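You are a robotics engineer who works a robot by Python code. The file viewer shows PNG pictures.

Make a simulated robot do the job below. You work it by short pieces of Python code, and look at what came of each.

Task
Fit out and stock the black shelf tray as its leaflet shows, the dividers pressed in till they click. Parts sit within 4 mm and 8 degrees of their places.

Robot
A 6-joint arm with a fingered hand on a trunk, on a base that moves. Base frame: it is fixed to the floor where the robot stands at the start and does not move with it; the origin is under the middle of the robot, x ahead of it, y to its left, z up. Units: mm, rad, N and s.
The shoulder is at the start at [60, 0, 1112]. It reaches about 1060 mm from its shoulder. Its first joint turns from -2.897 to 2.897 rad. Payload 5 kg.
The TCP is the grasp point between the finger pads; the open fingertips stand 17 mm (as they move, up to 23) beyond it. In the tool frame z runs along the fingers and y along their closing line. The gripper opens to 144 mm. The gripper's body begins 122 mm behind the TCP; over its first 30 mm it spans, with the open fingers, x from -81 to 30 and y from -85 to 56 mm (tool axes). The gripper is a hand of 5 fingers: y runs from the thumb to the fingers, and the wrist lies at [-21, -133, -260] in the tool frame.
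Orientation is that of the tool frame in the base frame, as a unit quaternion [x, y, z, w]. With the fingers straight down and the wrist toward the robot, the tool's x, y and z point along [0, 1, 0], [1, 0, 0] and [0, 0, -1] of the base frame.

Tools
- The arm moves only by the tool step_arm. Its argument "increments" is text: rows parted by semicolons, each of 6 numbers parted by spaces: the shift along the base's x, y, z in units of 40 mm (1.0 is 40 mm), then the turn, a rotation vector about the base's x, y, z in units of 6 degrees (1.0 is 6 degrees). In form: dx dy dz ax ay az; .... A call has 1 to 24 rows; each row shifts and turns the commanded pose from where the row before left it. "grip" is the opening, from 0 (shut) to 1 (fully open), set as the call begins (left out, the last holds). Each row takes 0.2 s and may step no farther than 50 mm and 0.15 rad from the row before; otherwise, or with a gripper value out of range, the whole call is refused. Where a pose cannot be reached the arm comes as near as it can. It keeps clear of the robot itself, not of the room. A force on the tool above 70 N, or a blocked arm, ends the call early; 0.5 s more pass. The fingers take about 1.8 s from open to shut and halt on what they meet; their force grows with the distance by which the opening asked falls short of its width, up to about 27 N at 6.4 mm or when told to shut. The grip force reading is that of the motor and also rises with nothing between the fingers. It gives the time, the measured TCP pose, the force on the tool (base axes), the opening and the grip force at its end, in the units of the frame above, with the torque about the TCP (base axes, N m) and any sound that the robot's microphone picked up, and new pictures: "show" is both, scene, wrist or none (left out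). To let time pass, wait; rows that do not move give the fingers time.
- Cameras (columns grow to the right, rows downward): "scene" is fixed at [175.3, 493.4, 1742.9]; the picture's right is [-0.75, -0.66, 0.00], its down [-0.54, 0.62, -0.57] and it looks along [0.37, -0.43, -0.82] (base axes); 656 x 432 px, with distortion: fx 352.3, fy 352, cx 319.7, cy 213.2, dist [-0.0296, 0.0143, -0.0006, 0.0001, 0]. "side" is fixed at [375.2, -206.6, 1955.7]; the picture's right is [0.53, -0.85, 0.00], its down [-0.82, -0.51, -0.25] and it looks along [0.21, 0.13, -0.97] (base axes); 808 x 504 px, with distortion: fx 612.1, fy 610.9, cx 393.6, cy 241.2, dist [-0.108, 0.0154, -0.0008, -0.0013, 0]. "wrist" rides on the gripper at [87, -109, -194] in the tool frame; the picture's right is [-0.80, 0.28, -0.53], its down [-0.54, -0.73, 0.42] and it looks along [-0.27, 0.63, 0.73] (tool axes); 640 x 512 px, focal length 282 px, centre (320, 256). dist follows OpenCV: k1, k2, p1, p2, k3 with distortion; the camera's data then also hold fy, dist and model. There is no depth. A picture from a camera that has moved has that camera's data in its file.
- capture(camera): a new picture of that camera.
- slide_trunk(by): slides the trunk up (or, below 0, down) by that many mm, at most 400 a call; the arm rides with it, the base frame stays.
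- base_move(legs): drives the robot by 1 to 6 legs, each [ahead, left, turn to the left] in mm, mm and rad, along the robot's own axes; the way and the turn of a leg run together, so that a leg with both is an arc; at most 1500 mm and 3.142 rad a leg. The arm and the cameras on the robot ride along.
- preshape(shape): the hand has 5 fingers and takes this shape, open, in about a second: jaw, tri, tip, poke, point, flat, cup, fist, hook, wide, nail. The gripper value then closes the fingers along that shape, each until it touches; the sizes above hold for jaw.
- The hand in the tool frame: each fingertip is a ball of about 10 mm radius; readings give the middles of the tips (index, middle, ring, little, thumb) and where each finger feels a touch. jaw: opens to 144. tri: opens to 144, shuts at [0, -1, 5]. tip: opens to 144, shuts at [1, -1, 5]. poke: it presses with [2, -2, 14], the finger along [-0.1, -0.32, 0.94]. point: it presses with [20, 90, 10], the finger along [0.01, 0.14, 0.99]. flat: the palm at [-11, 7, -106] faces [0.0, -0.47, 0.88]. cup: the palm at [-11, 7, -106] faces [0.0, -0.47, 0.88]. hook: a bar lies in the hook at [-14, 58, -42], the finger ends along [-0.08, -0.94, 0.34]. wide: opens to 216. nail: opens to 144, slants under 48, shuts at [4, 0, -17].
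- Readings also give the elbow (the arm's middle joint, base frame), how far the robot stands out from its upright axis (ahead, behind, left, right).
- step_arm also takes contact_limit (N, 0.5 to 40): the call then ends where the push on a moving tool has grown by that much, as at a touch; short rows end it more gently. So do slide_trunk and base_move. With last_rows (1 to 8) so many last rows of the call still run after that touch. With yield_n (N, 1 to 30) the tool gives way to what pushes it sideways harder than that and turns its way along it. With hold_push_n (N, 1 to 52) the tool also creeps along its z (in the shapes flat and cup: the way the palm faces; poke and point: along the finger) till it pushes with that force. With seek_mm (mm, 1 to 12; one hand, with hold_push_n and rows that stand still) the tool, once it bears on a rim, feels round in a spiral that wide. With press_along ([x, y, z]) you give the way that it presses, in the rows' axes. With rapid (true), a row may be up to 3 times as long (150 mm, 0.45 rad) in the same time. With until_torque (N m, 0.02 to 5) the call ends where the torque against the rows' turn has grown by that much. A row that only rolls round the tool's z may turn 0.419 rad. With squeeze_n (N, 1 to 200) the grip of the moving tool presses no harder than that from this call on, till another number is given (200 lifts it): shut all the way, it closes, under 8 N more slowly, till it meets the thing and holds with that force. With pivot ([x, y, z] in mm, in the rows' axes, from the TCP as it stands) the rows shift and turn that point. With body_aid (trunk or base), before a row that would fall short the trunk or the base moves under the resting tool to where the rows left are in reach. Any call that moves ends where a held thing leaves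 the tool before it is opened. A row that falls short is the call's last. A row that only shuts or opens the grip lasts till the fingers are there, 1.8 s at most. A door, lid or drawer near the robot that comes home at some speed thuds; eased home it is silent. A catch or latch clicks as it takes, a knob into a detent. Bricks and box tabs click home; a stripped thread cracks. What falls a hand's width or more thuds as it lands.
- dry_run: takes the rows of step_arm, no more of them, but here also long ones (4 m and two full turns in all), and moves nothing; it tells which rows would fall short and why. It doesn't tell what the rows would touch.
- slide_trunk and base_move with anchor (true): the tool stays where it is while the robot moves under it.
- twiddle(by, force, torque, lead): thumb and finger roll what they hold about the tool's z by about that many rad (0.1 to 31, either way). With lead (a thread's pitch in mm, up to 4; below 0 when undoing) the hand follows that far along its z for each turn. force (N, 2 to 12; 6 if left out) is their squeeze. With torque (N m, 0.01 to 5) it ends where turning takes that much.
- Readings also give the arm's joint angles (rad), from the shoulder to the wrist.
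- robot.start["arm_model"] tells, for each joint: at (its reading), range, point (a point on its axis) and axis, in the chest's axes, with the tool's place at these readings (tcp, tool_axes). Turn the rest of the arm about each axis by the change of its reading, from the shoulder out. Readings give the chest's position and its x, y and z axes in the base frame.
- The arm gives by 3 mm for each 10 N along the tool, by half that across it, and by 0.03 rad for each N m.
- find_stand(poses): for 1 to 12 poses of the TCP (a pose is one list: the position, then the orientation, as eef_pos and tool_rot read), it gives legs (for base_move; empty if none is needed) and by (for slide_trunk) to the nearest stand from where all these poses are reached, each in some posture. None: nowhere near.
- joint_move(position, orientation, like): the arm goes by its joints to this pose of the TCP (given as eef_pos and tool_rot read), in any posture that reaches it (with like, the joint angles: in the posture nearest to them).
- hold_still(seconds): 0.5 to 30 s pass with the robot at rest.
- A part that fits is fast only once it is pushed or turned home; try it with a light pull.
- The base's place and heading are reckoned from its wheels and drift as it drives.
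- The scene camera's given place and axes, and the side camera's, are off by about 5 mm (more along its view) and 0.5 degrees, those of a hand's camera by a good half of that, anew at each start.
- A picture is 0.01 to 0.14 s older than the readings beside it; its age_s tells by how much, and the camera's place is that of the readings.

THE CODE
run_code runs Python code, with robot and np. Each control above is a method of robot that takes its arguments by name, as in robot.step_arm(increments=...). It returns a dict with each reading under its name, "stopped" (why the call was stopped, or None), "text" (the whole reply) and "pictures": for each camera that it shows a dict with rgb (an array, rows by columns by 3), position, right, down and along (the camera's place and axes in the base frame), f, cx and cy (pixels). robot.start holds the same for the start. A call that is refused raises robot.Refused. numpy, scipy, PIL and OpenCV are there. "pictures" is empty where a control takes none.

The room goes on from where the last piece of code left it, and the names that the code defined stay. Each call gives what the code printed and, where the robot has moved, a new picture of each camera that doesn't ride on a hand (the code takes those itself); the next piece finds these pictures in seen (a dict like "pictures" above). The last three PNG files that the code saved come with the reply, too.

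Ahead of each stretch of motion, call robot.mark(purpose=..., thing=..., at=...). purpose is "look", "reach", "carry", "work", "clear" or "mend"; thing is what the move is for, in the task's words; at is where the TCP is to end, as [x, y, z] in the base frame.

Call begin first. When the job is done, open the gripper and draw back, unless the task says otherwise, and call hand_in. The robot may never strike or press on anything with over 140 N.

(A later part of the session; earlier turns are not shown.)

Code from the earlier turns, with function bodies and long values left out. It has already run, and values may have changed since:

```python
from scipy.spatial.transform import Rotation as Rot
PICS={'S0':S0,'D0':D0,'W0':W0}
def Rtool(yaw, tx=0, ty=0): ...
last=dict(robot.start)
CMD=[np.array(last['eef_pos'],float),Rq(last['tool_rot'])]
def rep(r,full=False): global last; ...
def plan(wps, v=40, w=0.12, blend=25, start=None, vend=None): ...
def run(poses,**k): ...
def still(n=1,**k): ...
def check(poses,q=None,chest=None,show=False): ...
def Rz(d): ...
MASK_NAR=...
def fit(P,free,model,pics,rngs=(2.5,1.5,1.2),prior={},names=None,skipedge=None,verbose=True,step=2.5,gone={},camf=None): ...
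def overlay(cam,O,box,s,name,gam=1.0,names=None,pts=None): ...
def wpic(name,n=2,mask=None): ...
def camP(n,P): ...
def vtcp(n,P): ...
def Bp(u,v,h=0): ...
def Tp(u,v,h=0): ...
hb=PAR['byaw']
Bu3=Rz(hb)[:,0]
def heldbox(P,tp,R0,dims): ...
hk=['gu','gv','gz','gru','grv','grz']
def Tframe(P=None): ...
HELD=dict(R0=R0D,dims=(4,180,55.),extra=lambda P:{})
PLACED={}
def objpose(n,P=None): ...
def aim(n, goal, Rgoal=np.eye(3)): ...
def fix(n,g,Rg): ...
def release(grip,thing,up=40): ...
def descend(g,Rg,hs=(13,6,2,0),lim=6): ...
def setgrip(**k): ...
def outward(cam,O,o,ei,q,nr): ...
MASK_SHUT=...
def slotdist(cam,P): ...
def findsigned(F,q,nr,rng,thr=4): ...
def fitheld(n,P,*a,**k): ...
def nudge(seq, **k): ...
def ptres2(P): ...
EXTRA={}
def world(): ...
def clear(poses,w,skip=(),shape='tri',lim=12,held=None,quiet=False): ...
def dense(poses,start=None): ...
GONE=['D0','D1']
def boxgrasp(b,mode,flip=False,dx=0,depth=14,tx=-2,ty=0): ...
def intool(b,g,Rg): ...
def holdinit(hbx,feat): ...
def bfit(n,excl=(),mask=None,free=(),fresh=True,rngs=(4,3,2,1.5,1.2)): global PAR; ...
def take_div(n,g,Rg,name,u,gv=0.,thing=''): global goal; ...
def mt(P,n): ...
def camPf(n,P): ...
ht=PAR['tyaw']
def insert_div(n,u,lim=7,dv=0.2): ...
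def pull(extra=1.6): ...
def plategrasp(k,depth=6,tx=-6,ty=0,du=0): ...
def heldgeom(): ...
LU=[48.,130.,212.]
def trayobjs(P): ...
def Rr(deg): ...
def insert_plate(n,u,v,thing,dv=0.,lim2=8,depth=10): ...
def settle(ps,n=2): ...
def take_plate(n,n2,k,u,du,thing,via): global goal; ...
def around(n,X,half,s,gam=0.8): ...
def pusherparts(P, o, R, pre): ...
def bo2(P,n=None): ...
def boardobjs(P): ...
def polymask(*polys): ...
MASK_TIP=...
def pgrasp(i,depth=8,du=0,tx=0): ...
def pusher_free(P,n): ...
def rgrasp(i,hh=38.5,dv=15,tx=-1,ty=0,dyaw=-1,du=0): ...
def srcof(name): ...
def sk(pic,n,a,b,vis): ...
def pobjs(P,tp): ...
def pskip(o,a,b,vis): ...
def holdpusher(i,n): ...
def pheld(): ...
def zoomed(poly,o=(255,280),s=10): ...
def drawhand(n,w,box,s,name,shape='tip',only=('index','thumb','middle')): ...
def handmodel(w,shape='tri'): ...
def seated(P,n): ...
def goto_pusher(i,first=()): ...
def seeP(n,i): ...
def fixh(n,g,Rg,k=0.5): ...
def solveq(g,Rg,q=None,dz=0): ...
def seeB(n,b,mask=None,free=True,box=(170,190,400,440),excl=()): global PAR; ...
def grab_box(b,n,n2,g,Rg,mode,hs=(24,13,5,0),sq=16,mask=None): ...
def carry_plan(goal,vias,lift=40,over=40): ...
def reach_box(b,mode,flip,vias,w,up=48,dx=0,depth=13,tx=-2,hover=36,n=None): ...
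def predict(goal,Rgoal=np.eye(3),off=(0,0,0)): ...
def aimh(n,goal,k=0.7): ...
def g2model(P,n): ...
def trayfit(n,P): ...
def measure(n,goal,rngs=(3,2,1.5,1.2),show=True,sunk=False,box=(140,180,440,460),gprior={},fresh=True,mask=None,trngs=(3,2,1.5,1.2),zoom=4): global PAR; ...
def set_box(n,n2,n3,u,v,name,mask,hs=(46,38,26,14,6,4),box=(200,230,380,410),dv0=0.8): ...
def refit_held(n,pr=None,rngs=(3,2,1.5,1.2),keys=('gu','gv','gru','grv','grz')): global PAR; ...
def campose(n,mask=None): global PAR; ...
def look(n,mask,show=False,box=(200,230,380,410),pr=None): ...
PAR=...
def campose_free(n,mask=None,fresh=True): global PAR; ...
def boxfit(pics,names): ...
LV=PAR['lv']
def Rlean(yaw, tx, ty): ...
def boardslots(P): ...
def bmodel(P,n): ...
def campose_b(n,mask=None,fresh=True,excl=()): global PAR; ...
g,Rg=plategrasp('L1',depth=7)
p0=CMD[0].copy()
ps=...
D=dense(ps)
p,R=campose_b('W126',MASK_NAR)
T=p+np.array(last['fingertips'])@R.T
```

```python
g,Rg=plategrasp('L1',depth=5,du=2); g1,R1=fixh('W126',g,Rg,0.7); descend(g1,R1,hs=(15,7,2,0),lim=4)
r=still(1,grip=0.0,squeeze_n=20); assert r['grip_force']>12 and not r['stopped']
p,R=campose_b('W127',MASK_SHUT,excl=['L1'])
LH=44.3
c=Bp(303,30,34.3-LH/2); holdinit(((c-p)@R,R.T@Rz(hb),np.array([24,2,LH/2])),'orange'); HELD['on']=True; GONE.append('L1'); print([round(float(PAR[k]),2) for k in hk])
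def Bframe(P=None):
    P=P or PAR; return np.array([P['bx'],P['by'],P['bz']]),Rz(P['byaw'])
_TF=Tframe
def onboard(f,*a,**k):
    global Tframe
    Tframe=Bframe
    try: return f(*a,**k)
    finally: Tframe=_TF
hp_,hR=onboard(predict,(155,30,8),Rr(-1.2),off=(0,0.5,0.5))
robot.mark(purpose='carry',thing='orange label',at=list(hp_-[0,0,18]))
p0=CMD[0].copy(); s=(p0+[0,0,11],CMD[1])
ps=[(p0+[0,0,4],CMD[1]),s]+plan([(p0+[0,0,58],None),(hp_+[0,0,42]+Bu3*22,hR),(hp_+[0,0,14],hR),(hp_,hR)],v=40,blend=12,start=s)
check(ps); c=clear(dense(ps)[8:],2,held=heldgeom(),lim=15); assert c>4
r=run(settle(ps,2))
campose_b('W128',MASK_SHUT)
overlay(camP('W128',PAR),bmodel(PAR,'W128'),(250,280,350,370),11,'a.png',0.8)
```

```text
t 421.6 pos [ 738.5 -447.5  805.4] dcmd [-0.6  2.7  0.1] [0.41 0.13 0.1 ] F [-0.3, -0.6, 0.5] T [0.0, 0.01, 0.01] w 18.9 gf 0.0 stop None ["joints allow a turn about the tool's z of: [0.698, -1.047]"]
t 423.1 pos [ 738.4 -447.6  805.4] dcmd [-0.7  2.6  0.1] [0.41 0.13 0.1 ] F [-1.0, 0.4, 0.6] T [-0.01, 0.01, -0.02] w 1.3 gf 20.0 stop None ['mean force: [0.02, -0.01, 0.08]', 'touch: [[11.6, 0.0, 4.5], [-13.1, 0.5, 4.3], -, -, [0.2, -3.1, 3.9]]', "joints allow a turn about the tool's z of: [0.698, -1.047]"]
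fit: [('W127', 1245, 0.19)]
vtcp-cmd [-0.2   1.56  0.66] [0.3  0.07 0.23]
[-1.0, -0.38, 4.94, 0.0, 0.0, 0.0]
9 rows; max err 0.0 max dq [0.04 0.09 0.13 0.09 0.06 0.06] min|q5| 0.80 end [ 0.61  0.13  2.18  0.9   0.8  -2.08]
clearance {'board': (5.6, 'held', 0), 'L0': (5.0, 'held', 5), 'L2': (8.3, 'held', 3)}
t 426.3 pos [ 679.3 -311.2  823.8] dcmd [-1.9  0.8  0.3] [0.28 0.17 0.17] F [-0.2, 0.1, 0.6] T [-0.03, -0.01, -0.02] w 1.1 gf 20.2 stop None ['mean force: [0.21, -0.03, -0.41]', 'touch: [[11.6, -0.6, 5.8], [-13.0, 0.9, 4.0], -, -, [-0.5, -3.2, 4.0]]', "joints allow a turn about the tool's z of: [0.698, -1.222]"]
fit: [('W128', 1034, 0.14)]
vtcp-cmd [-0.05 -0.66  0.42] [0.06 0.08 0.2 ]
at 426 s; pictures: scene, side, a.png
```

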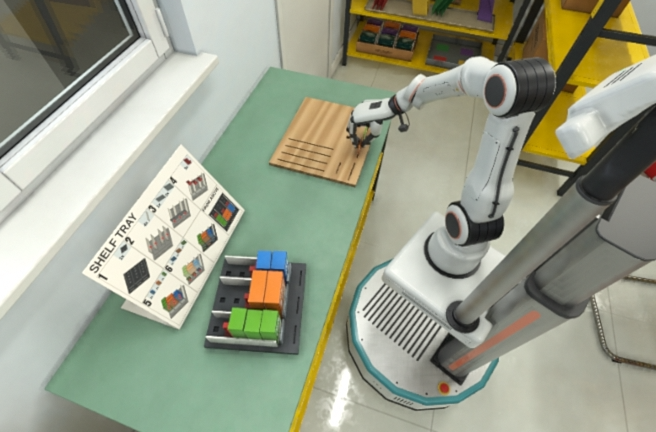

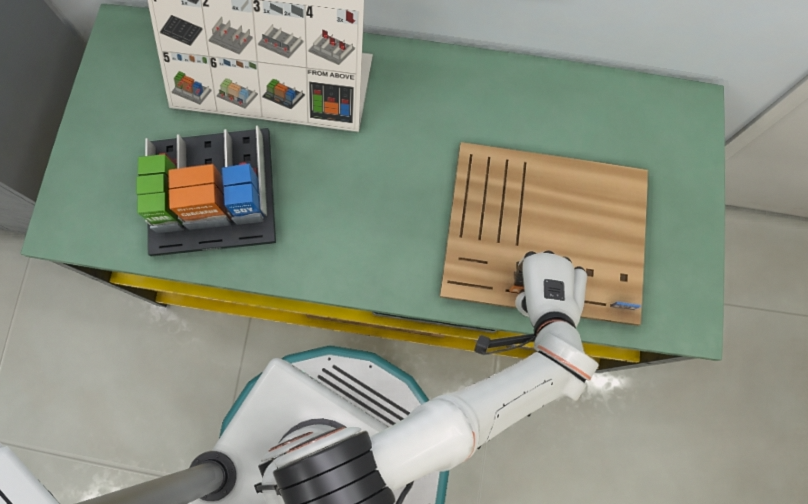

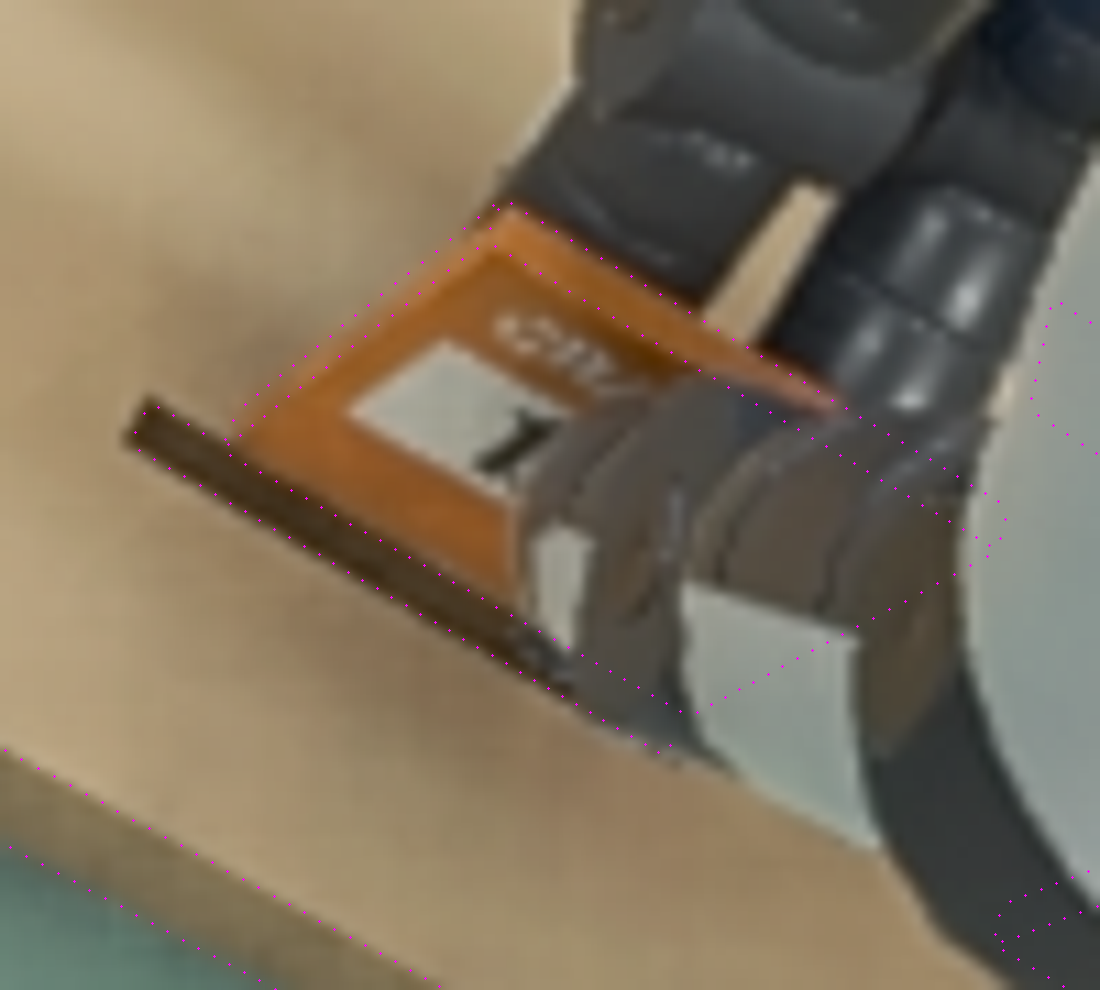

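```python
def refit_b(n,pr,rngs=(2,1.5,1.2),keys=('gu','gv','gru','grv','grz'),sunk=False):
    global PAR
    PAR=fit(PAR,list(keys),bmodel,[n],rngs=rngs,names=['held'],step=0.8,prior=pr,skipedge=(lambda pic,o,a,b,vis:a[2]==-1 and b[2]==-1) if sunk else None)
    b,R=onboard(objpose,n); print(n,'grip',[round(float(PAR[k]),2) for k in hk],'bottom',b,'rot',np.degrees(Rot.from_matrix(R).as_rotvec())); return b,R
LP=dict(gu=(None,1),gv=(None,0.7),gru=(None,2),grv=(None,0.7),grz=(None,1.5))
b,R=refit_b('W128',LP)
r=run([onboard(aim,'W128',(155,30,h),Rr(-1.5)) for h in (4.5,2.7,2.7)])
campose_b('W129',MASK_SHUT); b,R=refit_b('W129',dict(LP,gu=(None,.3),gv=(None,.3),gru=(None,.5),grv=(None,.3),grz=(None,.5)))
overlay(camP('W129',PAR),bmodel(PAR,'W129'),(250,280,350,370),11,'a.png',0.8)
```

```text
fit: [('W128', 105, 0.14)]
W128 grip [-0.26, -1.1, 4.94, 1.46, 0.59, -0.54] bottom [156.27  29.87   7.94] rot [ 1.41 -0.52 -0.33]
t 427.0 pos [ 679.4 -310.3  820.3] dcmd [-2.1 -0.6  2.1] [ 0.3   0.2  -0.23] F [-0.4, -0.1, -0.2] T [0.04, -0.02, 0.01] w 1.1 gf 20.2 stop None ['touch: [[11.7, -1.0, 4.7], [-12.8, 1.6, 3.9], -, -, [0.2, -3.3, 3.8]]', "joints allow a turn about the tool's z of: [0.524, -1.222]"]
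fit: [('W129', 1039, 0.14)]
vtcp-cmd [-0.4  -0.09  1.46] [ 0.15  0.   -0.11]
fit: [('W129', 106, 0.18)]
W129 grip [-0.3, -0.9, 4.94, 1.47, 0.55, 0.16] bottom [154.29  30.18   3.73] rot [ 0.11 -1.49  0.39]
at 427 s; pictures: scene, side, a.png
```

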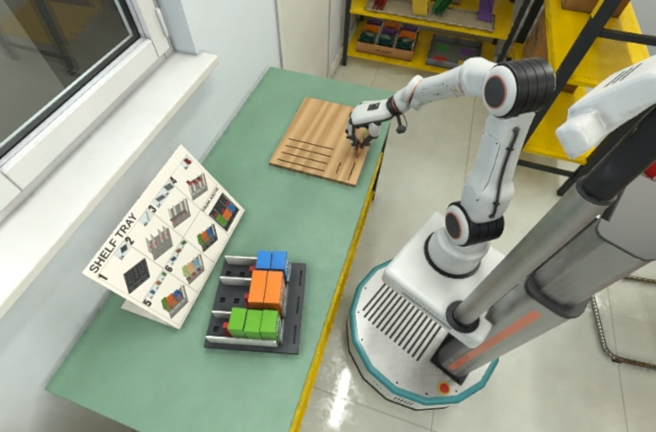

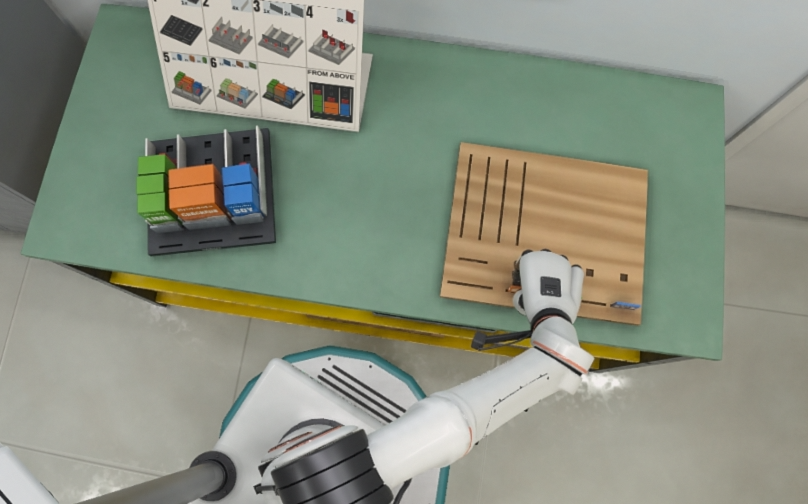

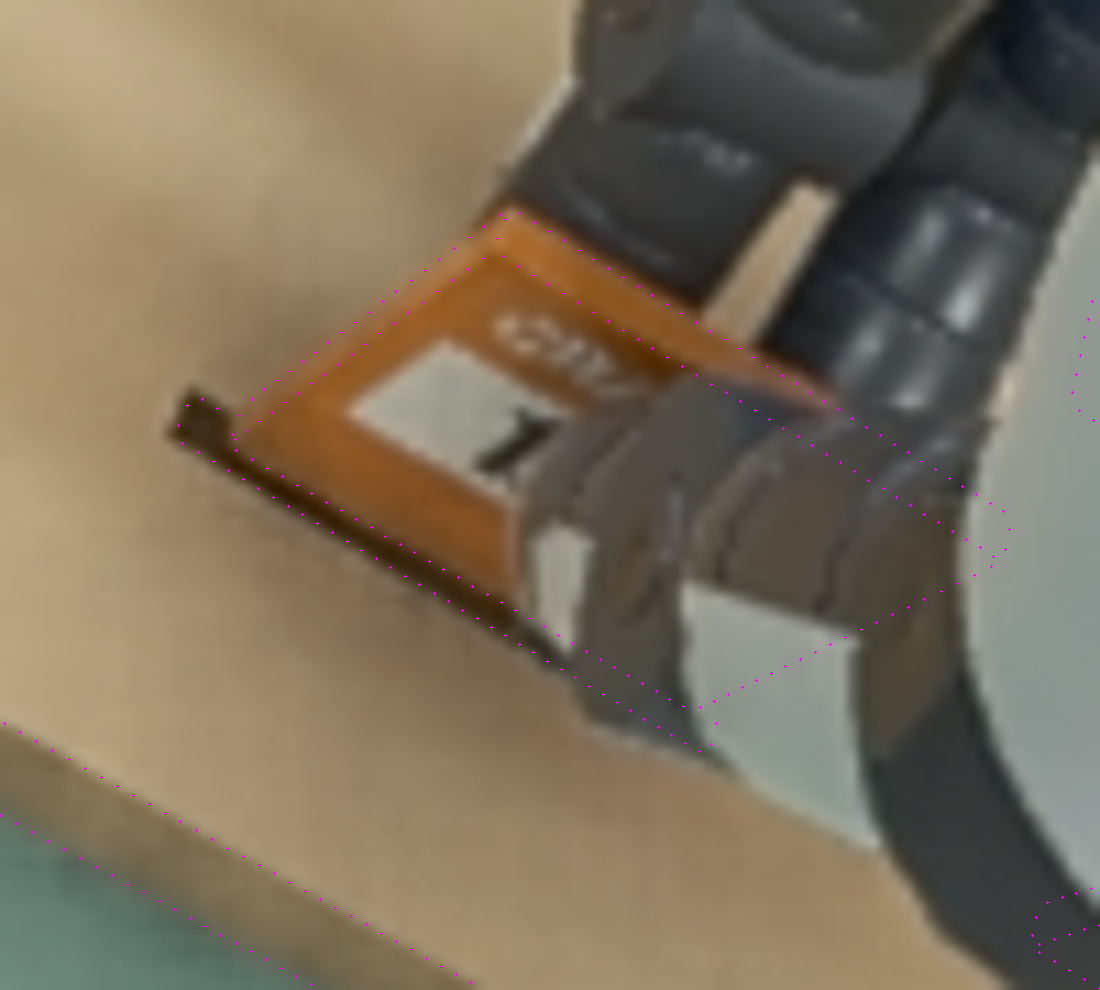

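```python
r=onboard(insert_plate,'W129',154.3,30,'orange label',0.,5,9)
campose_b('W130',MASK_SHUT); b,R=refit_b('W130',dict(LP,gu=(None,.3),gv=(None,.3),gru=(None,.5),grv=(None,.3),grz=(None,.5)),sunk=True)
overlay(camP('W130',PAR),bmodel(PAR,'W130'),(250,280,350,370),11,'a.png',0.8)
```

```text
t 428.3 pos [ 680.6 -310.1  812.3] dcmd [-1.2  0.6  0.8] [-0.05  0.38  0.2 ] F [0.5, 0.1, -0.4] T [0.01, -0.01, -0.01] w 1.1 gf 19.8 stop None ['touch: [[13.2, -0.1, 4.8], [-13.3, 0.6, 3.8], -, -, [0.2, -3.7, 3.9]]', "joints allow a turn about the tool's z of: [0.524, -1.222]"]
t 430.1 pos [ 681.5 -308.9  805. ] dcmd [-0.3  1.8  4. ] [-0.12  0.29  0.2 ] F [-0.3, -0.4, 0.4] T [-0.03, -0.01, 0.02] w 1.1 gf 20.7 stop stopped in row 5: the force on the tool changed by as much as was asked; the commanded pose now lies on the row's line, as far along as the tool got ['touch: [[13.1, 0.0, 5.5], [-13.3, 1.0, 3.6], -, -, [-0.1, -3.2, 4.5]]', "joints allow a turn about the tool's z of: [0.698, -1.222]", "stopped in row 5: the force on the tool changed by as much as was asked; the commanded pose now lies on the row's line, as far along as the tool got"]
fit: [('W130', 1044, 0.13)]
vtcp-cmd [-0.08 -1.01 -0.23] [-0.04 -0.14  0.05]
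fit: [('W130', 62, 0.16)]
W130 grip [-0.26, -0.99, 4.94, 1.7, 0.65, -0.07] bottom [153.6   30.31 -11.19] rot [-0.03 -0.13  0.13]
at 430 s; pictures: scene, side, a.png
```

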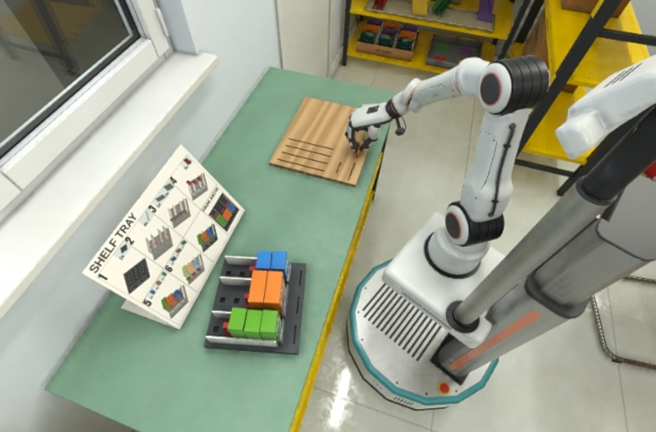

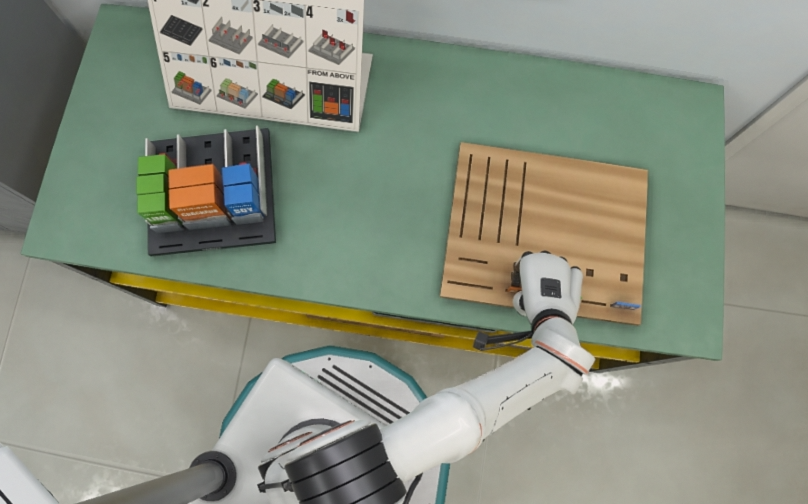

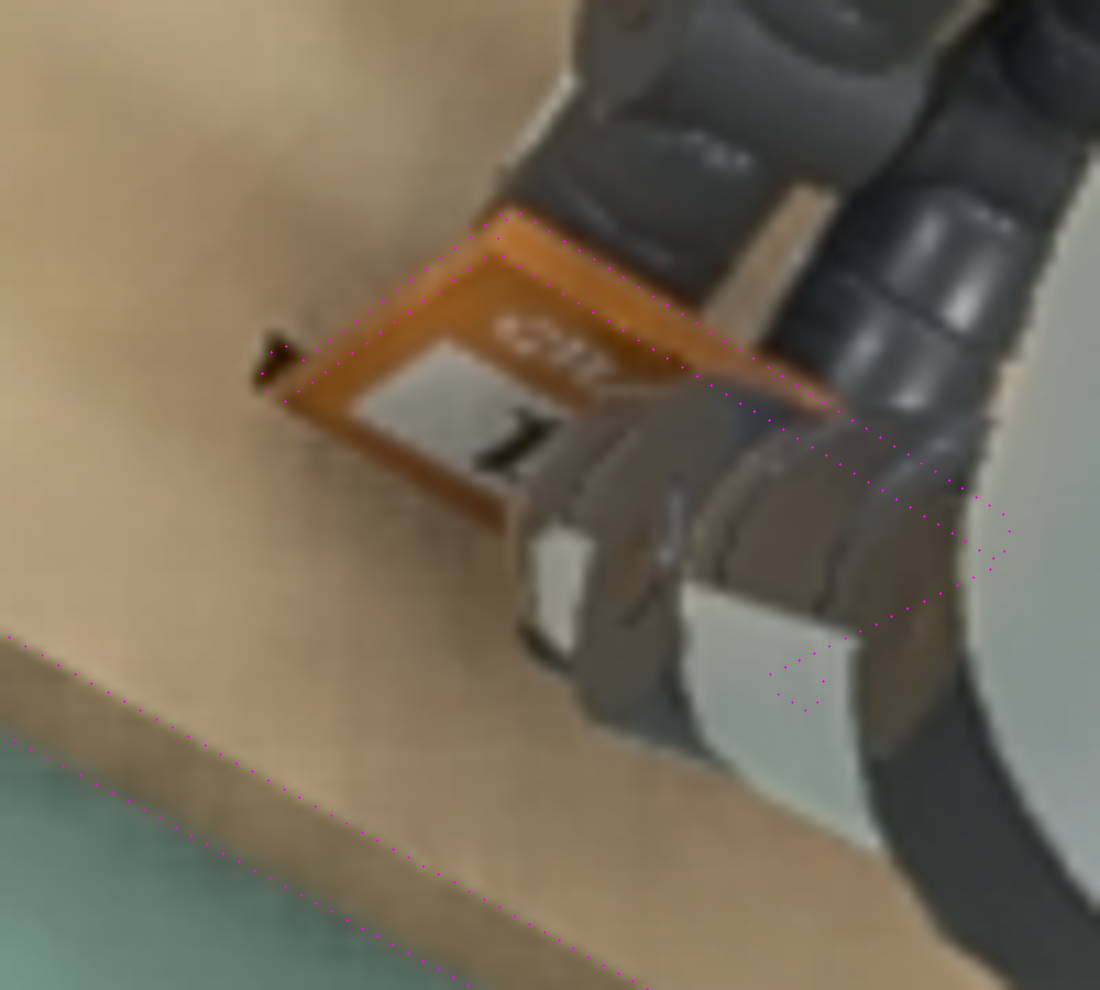

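```python
release(0.11,'orange label',up=50)
PAR.update(Lu1=153.6,L1moved=1); GONE.remove('L1'); HELD.clear()
LTY=10
def lgrasp(i,depth=7.5,dv=0,du=0):
    Rg=Rtool(hb-0.5,-1,LTY); return Bp(PAR[f'Lu{i}']+du,PAR['Lv']+dv,34.3-depth)-Rg@np.array([0.6,0.3,4.6]),Rg
for i in range(3):
    g,Rg=lgrasp(i); print(i,solveq(g,Rg)[0],end=' '); clear([(g+[0,0,h],Rg) for h in (0,4,8,12)],57,shape='tip',lim=20)
PLACED['t0']=(LU[0],LV,48,4,34.3); PLACED['t2']=(LU[2],LV,48,4,34.3)
Rg=Rtool(ht-0.5,-1,LTY); g=Tp(LU[1],LV,34.3-7.5)-Rg@np.array([0.6,0.3,4.6])
for w in (46,54): clear([(g+[0,0,h],Rg) for h in (0,4,8,12)],w,shape='tip',lim=14)
PLACED.pop('t0'); PLACED.pop('t2')
```

```text
t 431.6 pos [ 681.5 -308.9  804.9] dcmd [ 0.   0.  -0.1] [0.06 0.1  0.  ] F [0.0, 0.2, 0.4] T [-0.03, 0.0, 0.0] w 16.7 gf 0.0 stop None ['mean force: [-0.12, -0.17, 0.4]', "joints allow a turn about the tool's z of: [0.698, -1.222]"]
0 [ 0.33  0.18  2.16 -1.2   0.5   1.69] clearance {'board': (15.3, 'thumb0', 0), 'L0': (4.0, 'thumb0', 0), 'L1': (15.4, 'thumb0', 0)}
1 [ 0.15  0.04  2.33  2.2  -0.62 -0.97] clearance {'board': (15.3, 'thumb0', 0), 'L0': (12.7, 'index0', 0), 'L1': (4.0, 'thumb0', 0)}
2 [ 0.5   0.38  1.88 -0.97  0.44  1.35] clearance {'board': (15.3, 'thumb0', 0), 'L2': (4.0, 'thumb0', 0)}
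clearance {'t0': (10.6, 'thumb0', 0), 't2': (8.1, 'index0', 0)}
clearance {'t0': (7.4, 'thumb0', 0), 't2': (5.5, 'index0', 0)}
at 432 s; pictures: scene, side
```

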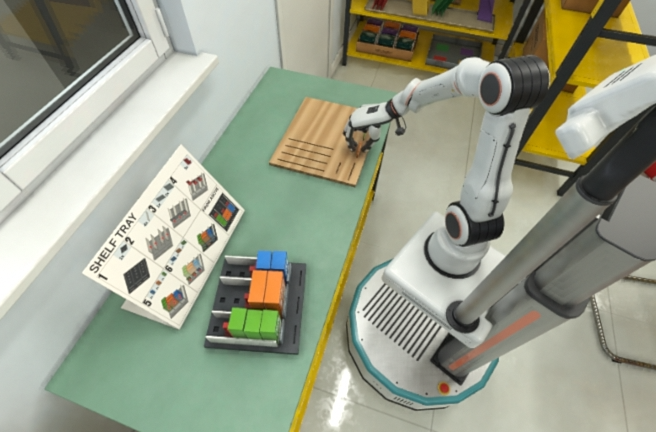

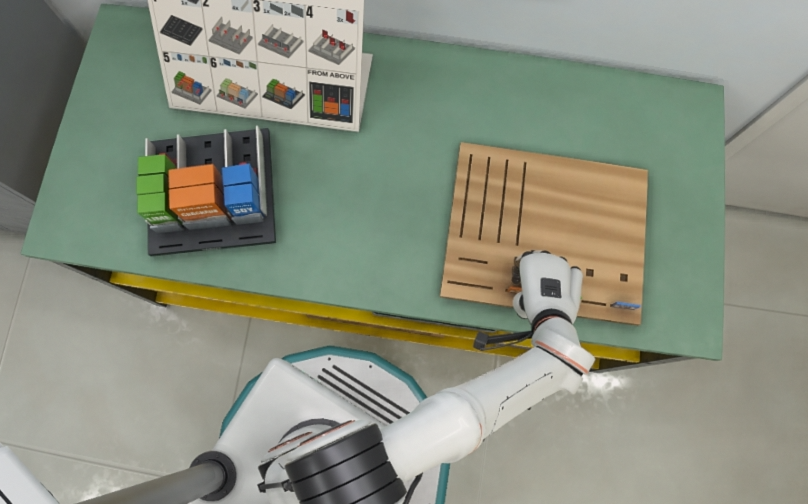

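```python
g,Rg=lgrasp(0); p0=CMD[0].copy()
for H,V in ((110,50),(150,60),(150,100),(190,60)):
    ps1=plan([(p0+[0,0,30],None),(Bp(165,35+(V-30)*0.3,H*0.65),Rtool(hb+84,-5,1))],v=44,blend=12)
    q=check(ps1)
    ps2=plan([(Bp(200,V,H),Rtool(hb+45,-3,4)),(Bp(235,V*0.6+12,H*0.8),Rtool(hb+8,-1,8)),(g+[0,0,48],Rg),(g+[0,0,26],Rg)],v=44,w=0.11,blend=16,start=ps1[-1])
    check(ps2,q)
```

```text
3 rows; max err 0.0 max dq [0.   0.03 0.02 0.06 0.03 0.11] min|q5| 0.77 end [ 0.58  0.11  2.14  0.82  0.77 -1.84]
16 rows; max err 0.0 max dq [0.03 0.03 0.02 0.24 0.08 0.34] min|q5| 0.33 end [ 0.33  0.13  2.14 -1.09  0.55  1.55]
3 rows; max err 0.0 max dq [0.01 0.05 0.04 0.07 0.03 0.16] min|q5| 0.77 end [ 0.58  0.07  2.11  0.74  0.81 -1.75]
16 rows; max err 0.0 max dq [0.03 0.03 0.03 0.2  0.07 0.29] min|q5| 0.44 end [ 0.33  0.13  2.14 -1.09  0.55  1.55]
3 rows; max err 0.0 max dq [0.02 0.04 0.05 0.07 0.03 0.18] min|q5| 0.77 end [ 0.55  0.09  2.08  0.74  0.79 -1.73]
16 rows; max err 0.0 max dq [0.03 0.03 0.07 0.22 0.08 0.31] min|q5| 0.46 end [ 0.33  0.13  2.14 -1.09  0.55  1.55]
4 rows; max err 0.0 max dq [0.01 0.05 0.04 0.08 0.03 0.14] min|q5| 0.77 end [ 0.58  0.04  2.08  0.67  0.85 -1.69]
16 rows; max err 0.0 max dq [0.03 0.04 0.06 0.17 0.07 0.26] min|q5| 0.55 end [ 0.33  0.13  2.14 -1.09  0.55  1.55]
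at 432 s; pictures: none, as the robot has not moved
```

```python
H,V=135,55
ps1=plan([(p0+[0,0,30],None),(Bp(165,35+(V-30)*0.3,H*0.65),Rtool(hb+84,-5,1))],v=44,blend=12)
run(ps1)
r=robot.preshape(shape='tip'); rep(r)
robot.mark(purpose='reach',thing='lime label',at=list(g))
ps2=plan([(Bp(200,V,H),Rtool(hb+45,-3,4)),(Bp(235,V*0.6+12,H*0.8),Rtool(hb+8,-1,8)),(g+[0,0,48],Rg),(g+[0,0,25],Rg)],v=44,w=0.11,blend=16)
r=run(settle(ps2,2),grip=0.395)
TIPS=np.array([[0.75,0,5.3],[-0.3,0,3.9]])
def seeL(n,i,box=(240,260,370,400),zoom=8):
    p,R=campose_b(n,MASK_TIP); ft=np.array(last['fingertips'])[[0,4]]; ft2=ft.copy(); ft2[:,[0,2]]=TIPS[:,[0,2]]
    T=p+ft2@R.T; d=(T-Bp(PAR[f'Lu{i}'],PAR['Lv'],34.3))@Rz(hb); print('tips vs label',d.tolist() if 0 else np.round(d,2).tolist(),'read',ft.tolist())
    overlay(camP(n,PAR),bmodel(PAR,n),box,zoom,'a.png',0.7,pts=T); return d
seeL('W131',0)
```

```text
t 432.6 pos [ 693.4 -315.2  864.1] dcmd [-2.8  0.6 -0.3] [ 0.26 -0.19 -0.15] F [-0.5, 0.2, -0.3] T [0.0, -0.01, 0.0] w 16.7 gf 0.0 stop None ["joints allow a turn about the tool's z of: [0.349, -1.396]"]
t 433.5 pos [ 693.3 -315.3  863.8] dcmd [-2.9  0.5 -0.6] [ 0.19 -0.29  0.1 ] F [-1.1, 0.3, -0.4] T [0.01, 0.0, 0.0] w 136.5 gf 0.0 stop None []
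t 437.2 pos [ 715.  -395.1  831.5] dcmd [ 0.7 -0.5 -1.3] [-0.07 -0.46  0.  ] F [0.6, -1.0, 0.0] T [0.02, 0.02, 0.0] w 57.9 gf 0.1 stop None ['mean force: [-0.25, -0.41, -0.59]', "joints allow a turn about the tool's z of: [3.142, -0.349]"]
fit: [('W131', 831, 0.13)]
vtcp-cmd [-0.03 -0.8  -1.14] [-0.16 -0.25 -0.07]
tips vs label [[37.75, -0.53, 16.49], [-38.37, -0.83, 16.06]] read [[0.1, 37.3, 5.0], [-0.3, -38.8, 3.6]]
at 437 s; pictures: scene, side, a.png
```

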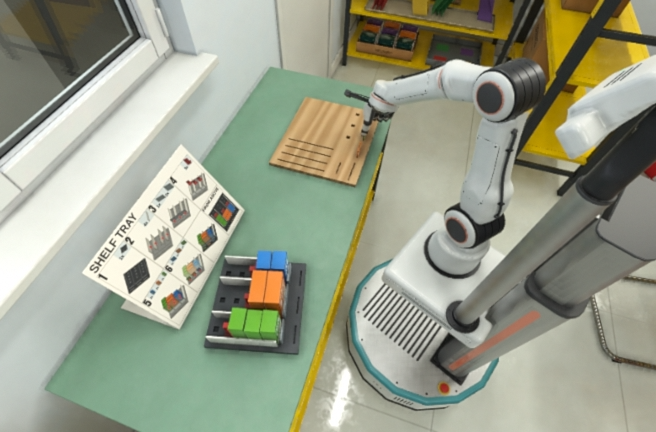

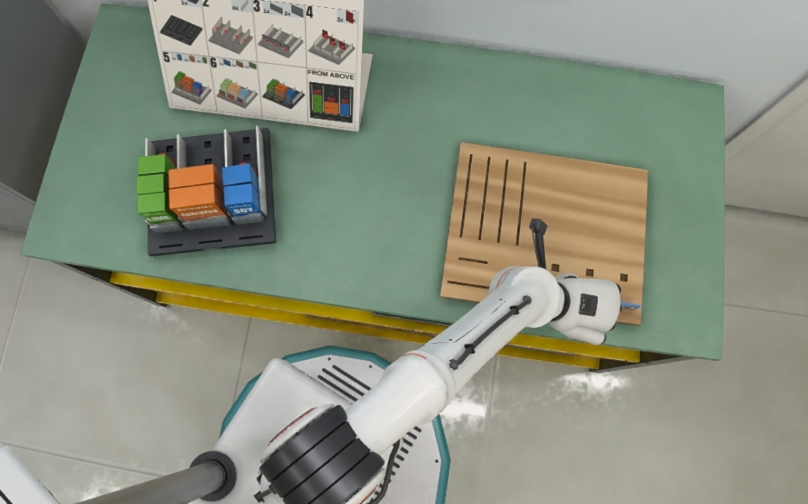

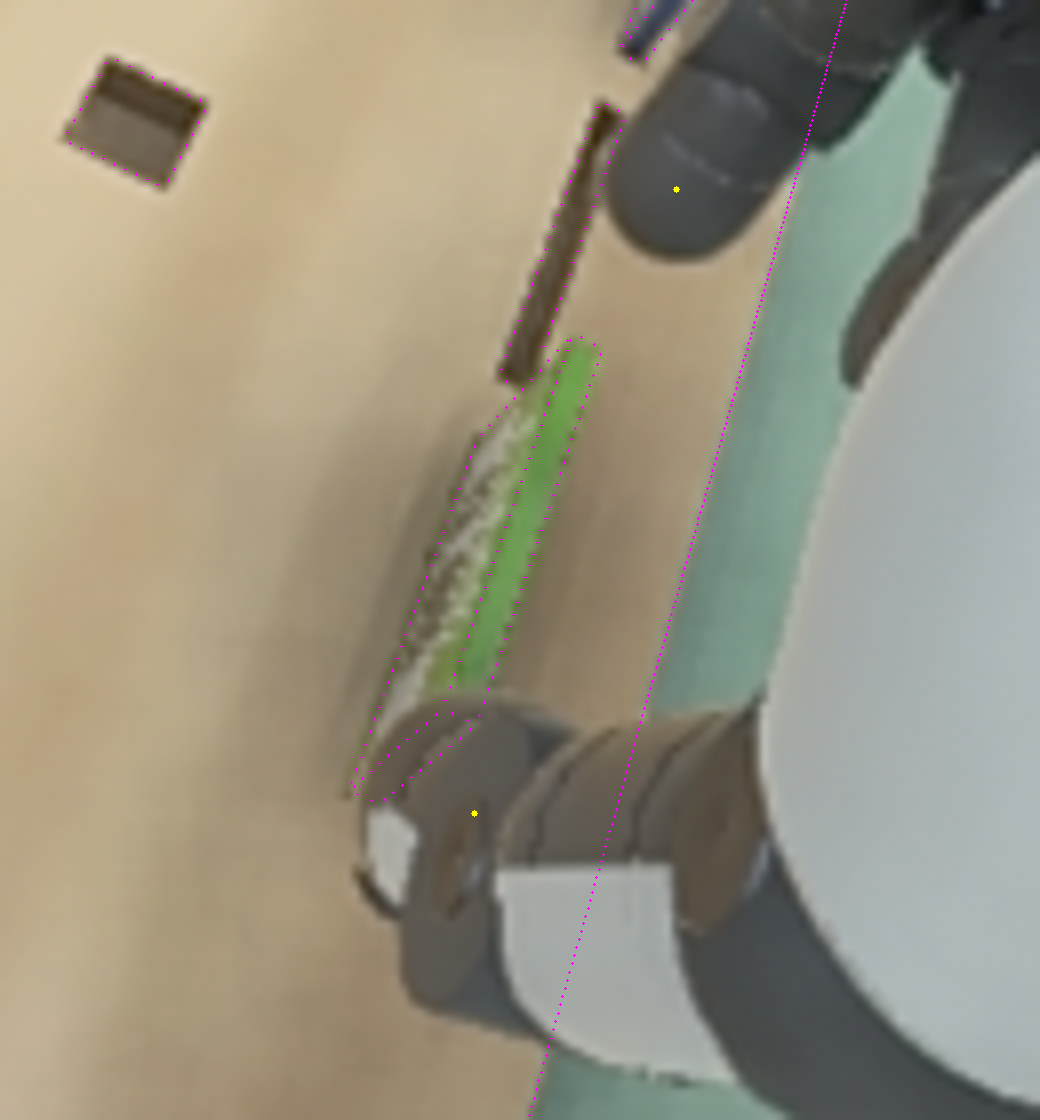

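```python
TIPS=np.array([[0.4,0,5.2],[-0.3,0,3.9]])
g,Rg=lgrasp(0); g1,R1=fixh('W131',g,Rg,0.7); descend(g1,R1,hs=(15,7,2,0),lim=3)
d=seeL('W132',0)
```

```text
t 438.6 pos [ 712.9 -393.9  807.7] dcmd [-1.4  0.1 -0.9] [-0.22 -0.71 -0.07] F [-0.7, -0.2, -0.5] T [-0.02, 0.01, -0.03] w 57.9 gf 0.0 stop None ["joints allow a turn about the tool's z of: [3.142, -4.538]"]
fit: [('W132', 838, 0.1)]
vtcp-cmd [-0.94  0.11  0.15] [-0.43 -0.49 -0.1 ]
tips vs label [[36.06, -1.13, -6.32], [-40.05, -1.1, -6.93]] read [[0.1, 37.3, 5.0], [-0.3, -38.8, 3.6]]
at 439 s; pictures: scene, side, a.png
```

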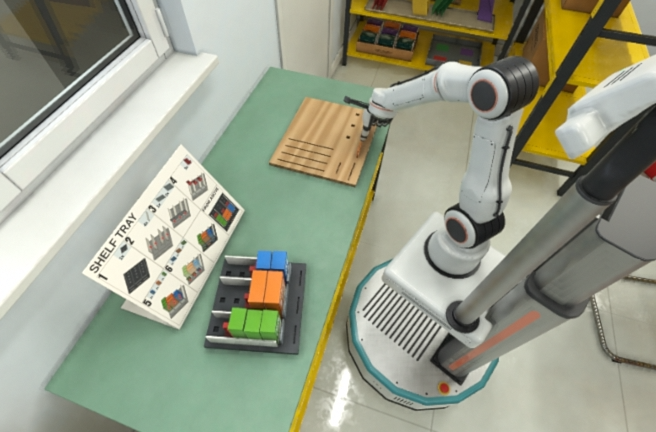

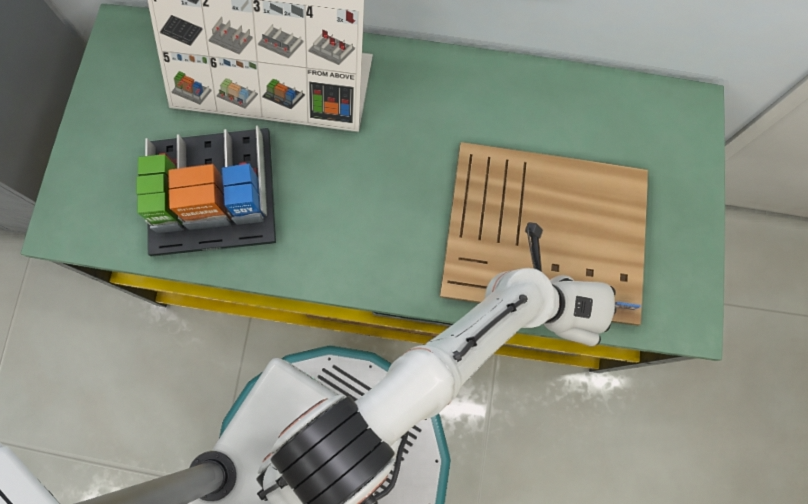

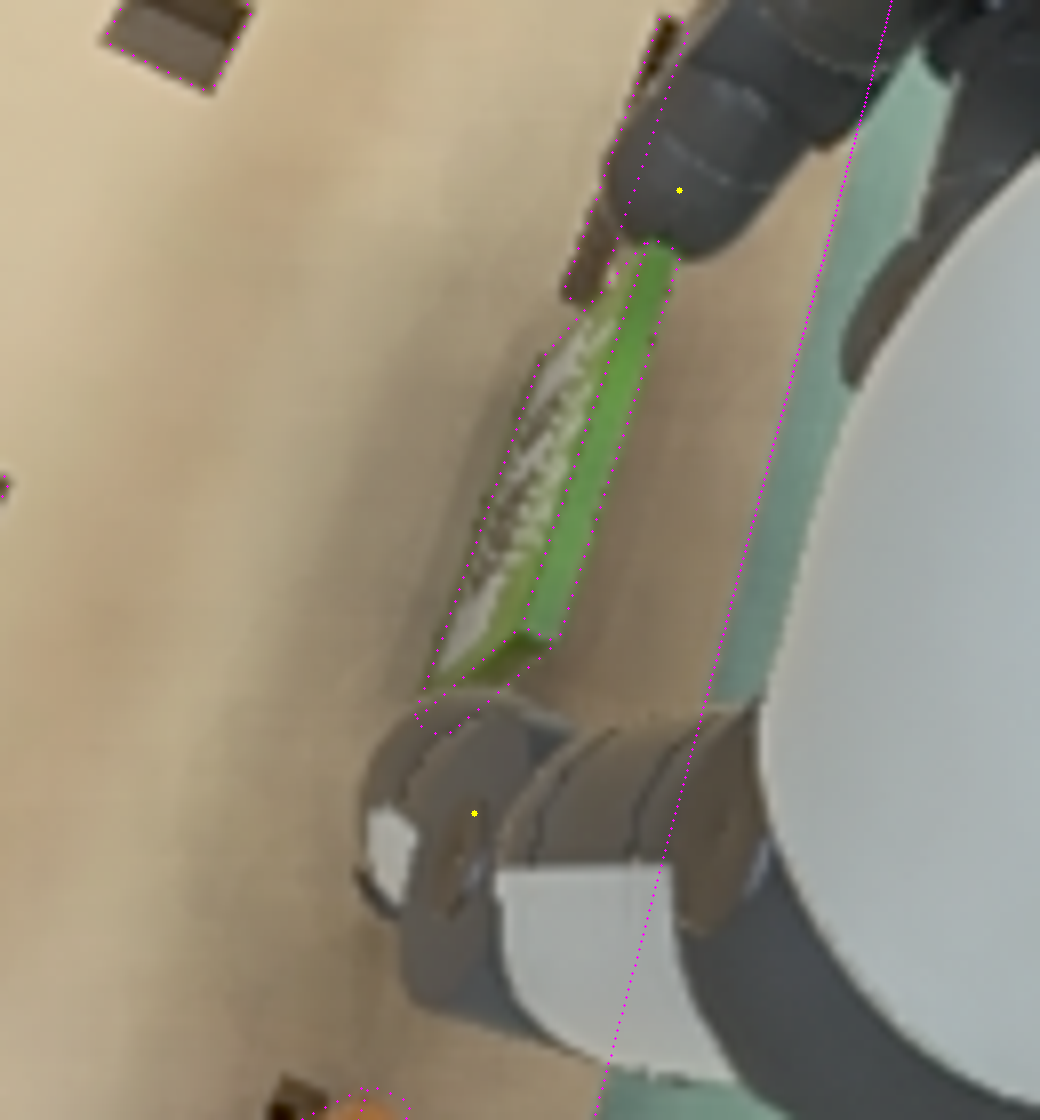

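```python
r=still(1,grip=0.0,squeeze_n=5); print(r['fingertips'])
d=seeL('W133',0)
```

```text
t 440.1 pos [ 712.8 -394.   807.7] dcmd [-1.5  0.  -0.9] [-0.22 -0.71 -0.07] F [-0.3, -0.1, 0.1] T [-0.05, -0.04, -0.02] w 45.6 gf 4.8 stop None ['mean force: [0.11, 0.1, 0.22]', 'touch: [[0.0, 23.5, 5.4], -, -, -, [0.3, -24.1, 4.0]]', "joints allow a turn about the tool's z of: [3.142, -4.538]"]
[[-0.3, 32.1, 5.8], [-12.8, -6.3, -75.0], [-35.5, -10.0, -85.6], [-51.3, -10.5, -93.6], [0.0, -33.1, 3.7]]
fit: [('W133', 846, 0.09)]
vtcp-cmd [-1.09  0.    0.13] [-0.47 -0.46 -0.11]
tips vs label [[30.9, -1.25, -6.44], [-34.32, -1.35, -6.83]] read [[-0.3, 32.1, 5.8], [0.0, -33.1, 3.7]]
at 440 s; pictures: scene, side, a.png
```

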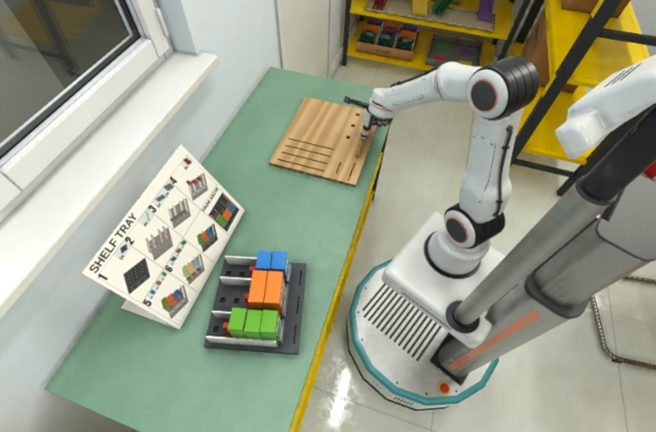

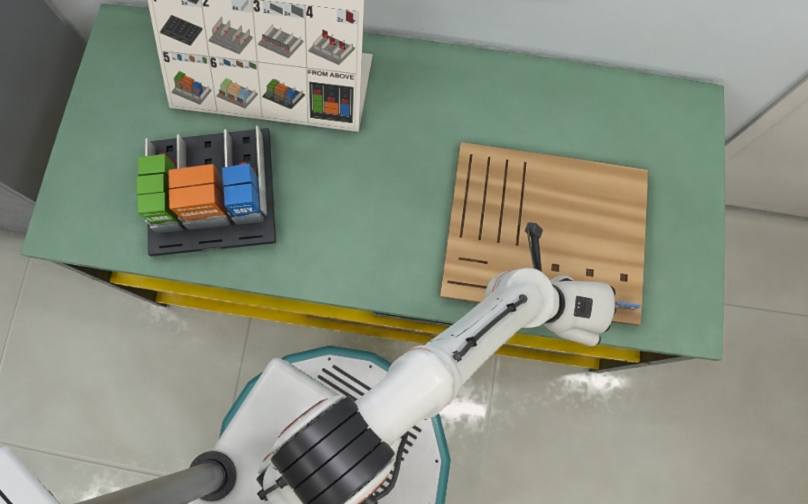

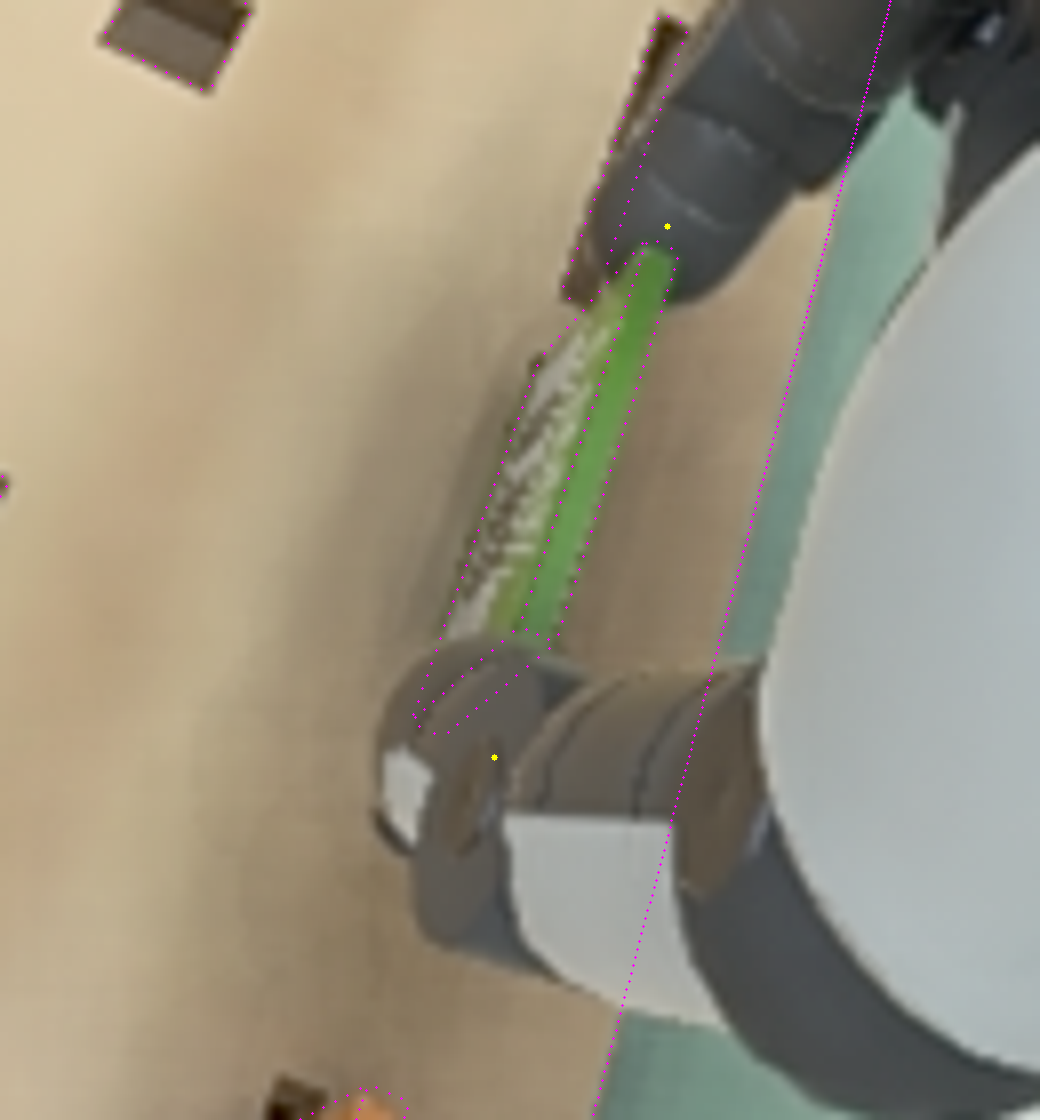

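```python
def holdlabel(i,n,col):
    p,R=vtcp(n,PAR); c=Bp(PAR[f'Lu{i}'],PAR['Lv'],34.3-LH/2)
    holdinit(((c-p)@R,R.T@Rz(hb),np.array([24,2,LH/2])),col); HELD['on']=True; GONE.append(f'L{i}'); print([round(float(PAR[k]),2) for k in hk])
holdlabel(0,'W133','green')
MASK_LAB=polymask([(313,284),(322,268),(345,235),(392,175),(450,170),(640,255),(640,512),(600,512),(480,410),(455,355),(375,405),(335,398),(290,378),(284,355),(294,338),(334,338),(346,304),(336,288),(327,299),(326,289),(319,288)])
PICS['W133']['mask']=MASK_LAB
LP2=dict(gu=(None,0.5),gv=(None,1),gru=(None,2),grv=(None,0.5),grz=(None,1))
refit_b('W133',LP2,sunk=True)
goal=(LU[0],LV,8.)
hp_,hR=predict(goal,Rr(-1.0),off=(0,0,0))
robot.mark(purpose='carry',thing='lime label',at=list(hp_-[0,0,18]))
p0=CMD[0].copy()
r=run([(p0+[0,0,h],CMD[1]) for h in (3,8,13)],contact_limit=4)
campose_b('W134',MASK_LAB); refit_b('W134',LP2)
overlay(camP('W134',PAR),bmodel(PAR,'W134'),(270,275,350,365),12,'a.png',0.7)
```

```text
[1.32, 2.15, 2.15, 0.0, 0.0, 0.0]
fit: [('W133', 136, 0.29)]
W133 grip [1.31, 2.67, 2.15, -3.67, -0.06, -0.57] bottom [245.02  27.68  -9.91] rot [-3.67 -0.06 -0.57]
t 441.2 pos [ 713.  -393.1  820.6] dcmd [-1.3  0.9 -1. ] [-0.06 -0.32 -0.18] F [0.8, 0.4, -0.6] T [0.01, 0.0, -0.02] w 45.2 gf 5.1 stop None ['touch: [[0.0, 24.4, 5.4], -, -, -, [-0.8, -24.4, 3.4]]', "joints allow a turn about the tool's z of: [3.142, -0.349]"]
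fit: [('W134', 874, 0.13)]
vtcp-cmd [-1.61 -0.27 -2.39] [ 0.   -0.29 -0.06]
fit: [('W134', 177, 0.18)]
W134 grip [1.34, 2.47, 2.15, -3.58, -0.45, -0.64] bottom [245.03  26.99   0.56] rot [-3.55  0.04 -0.57]
at 441 s; pictures: scene, side, a.png
```

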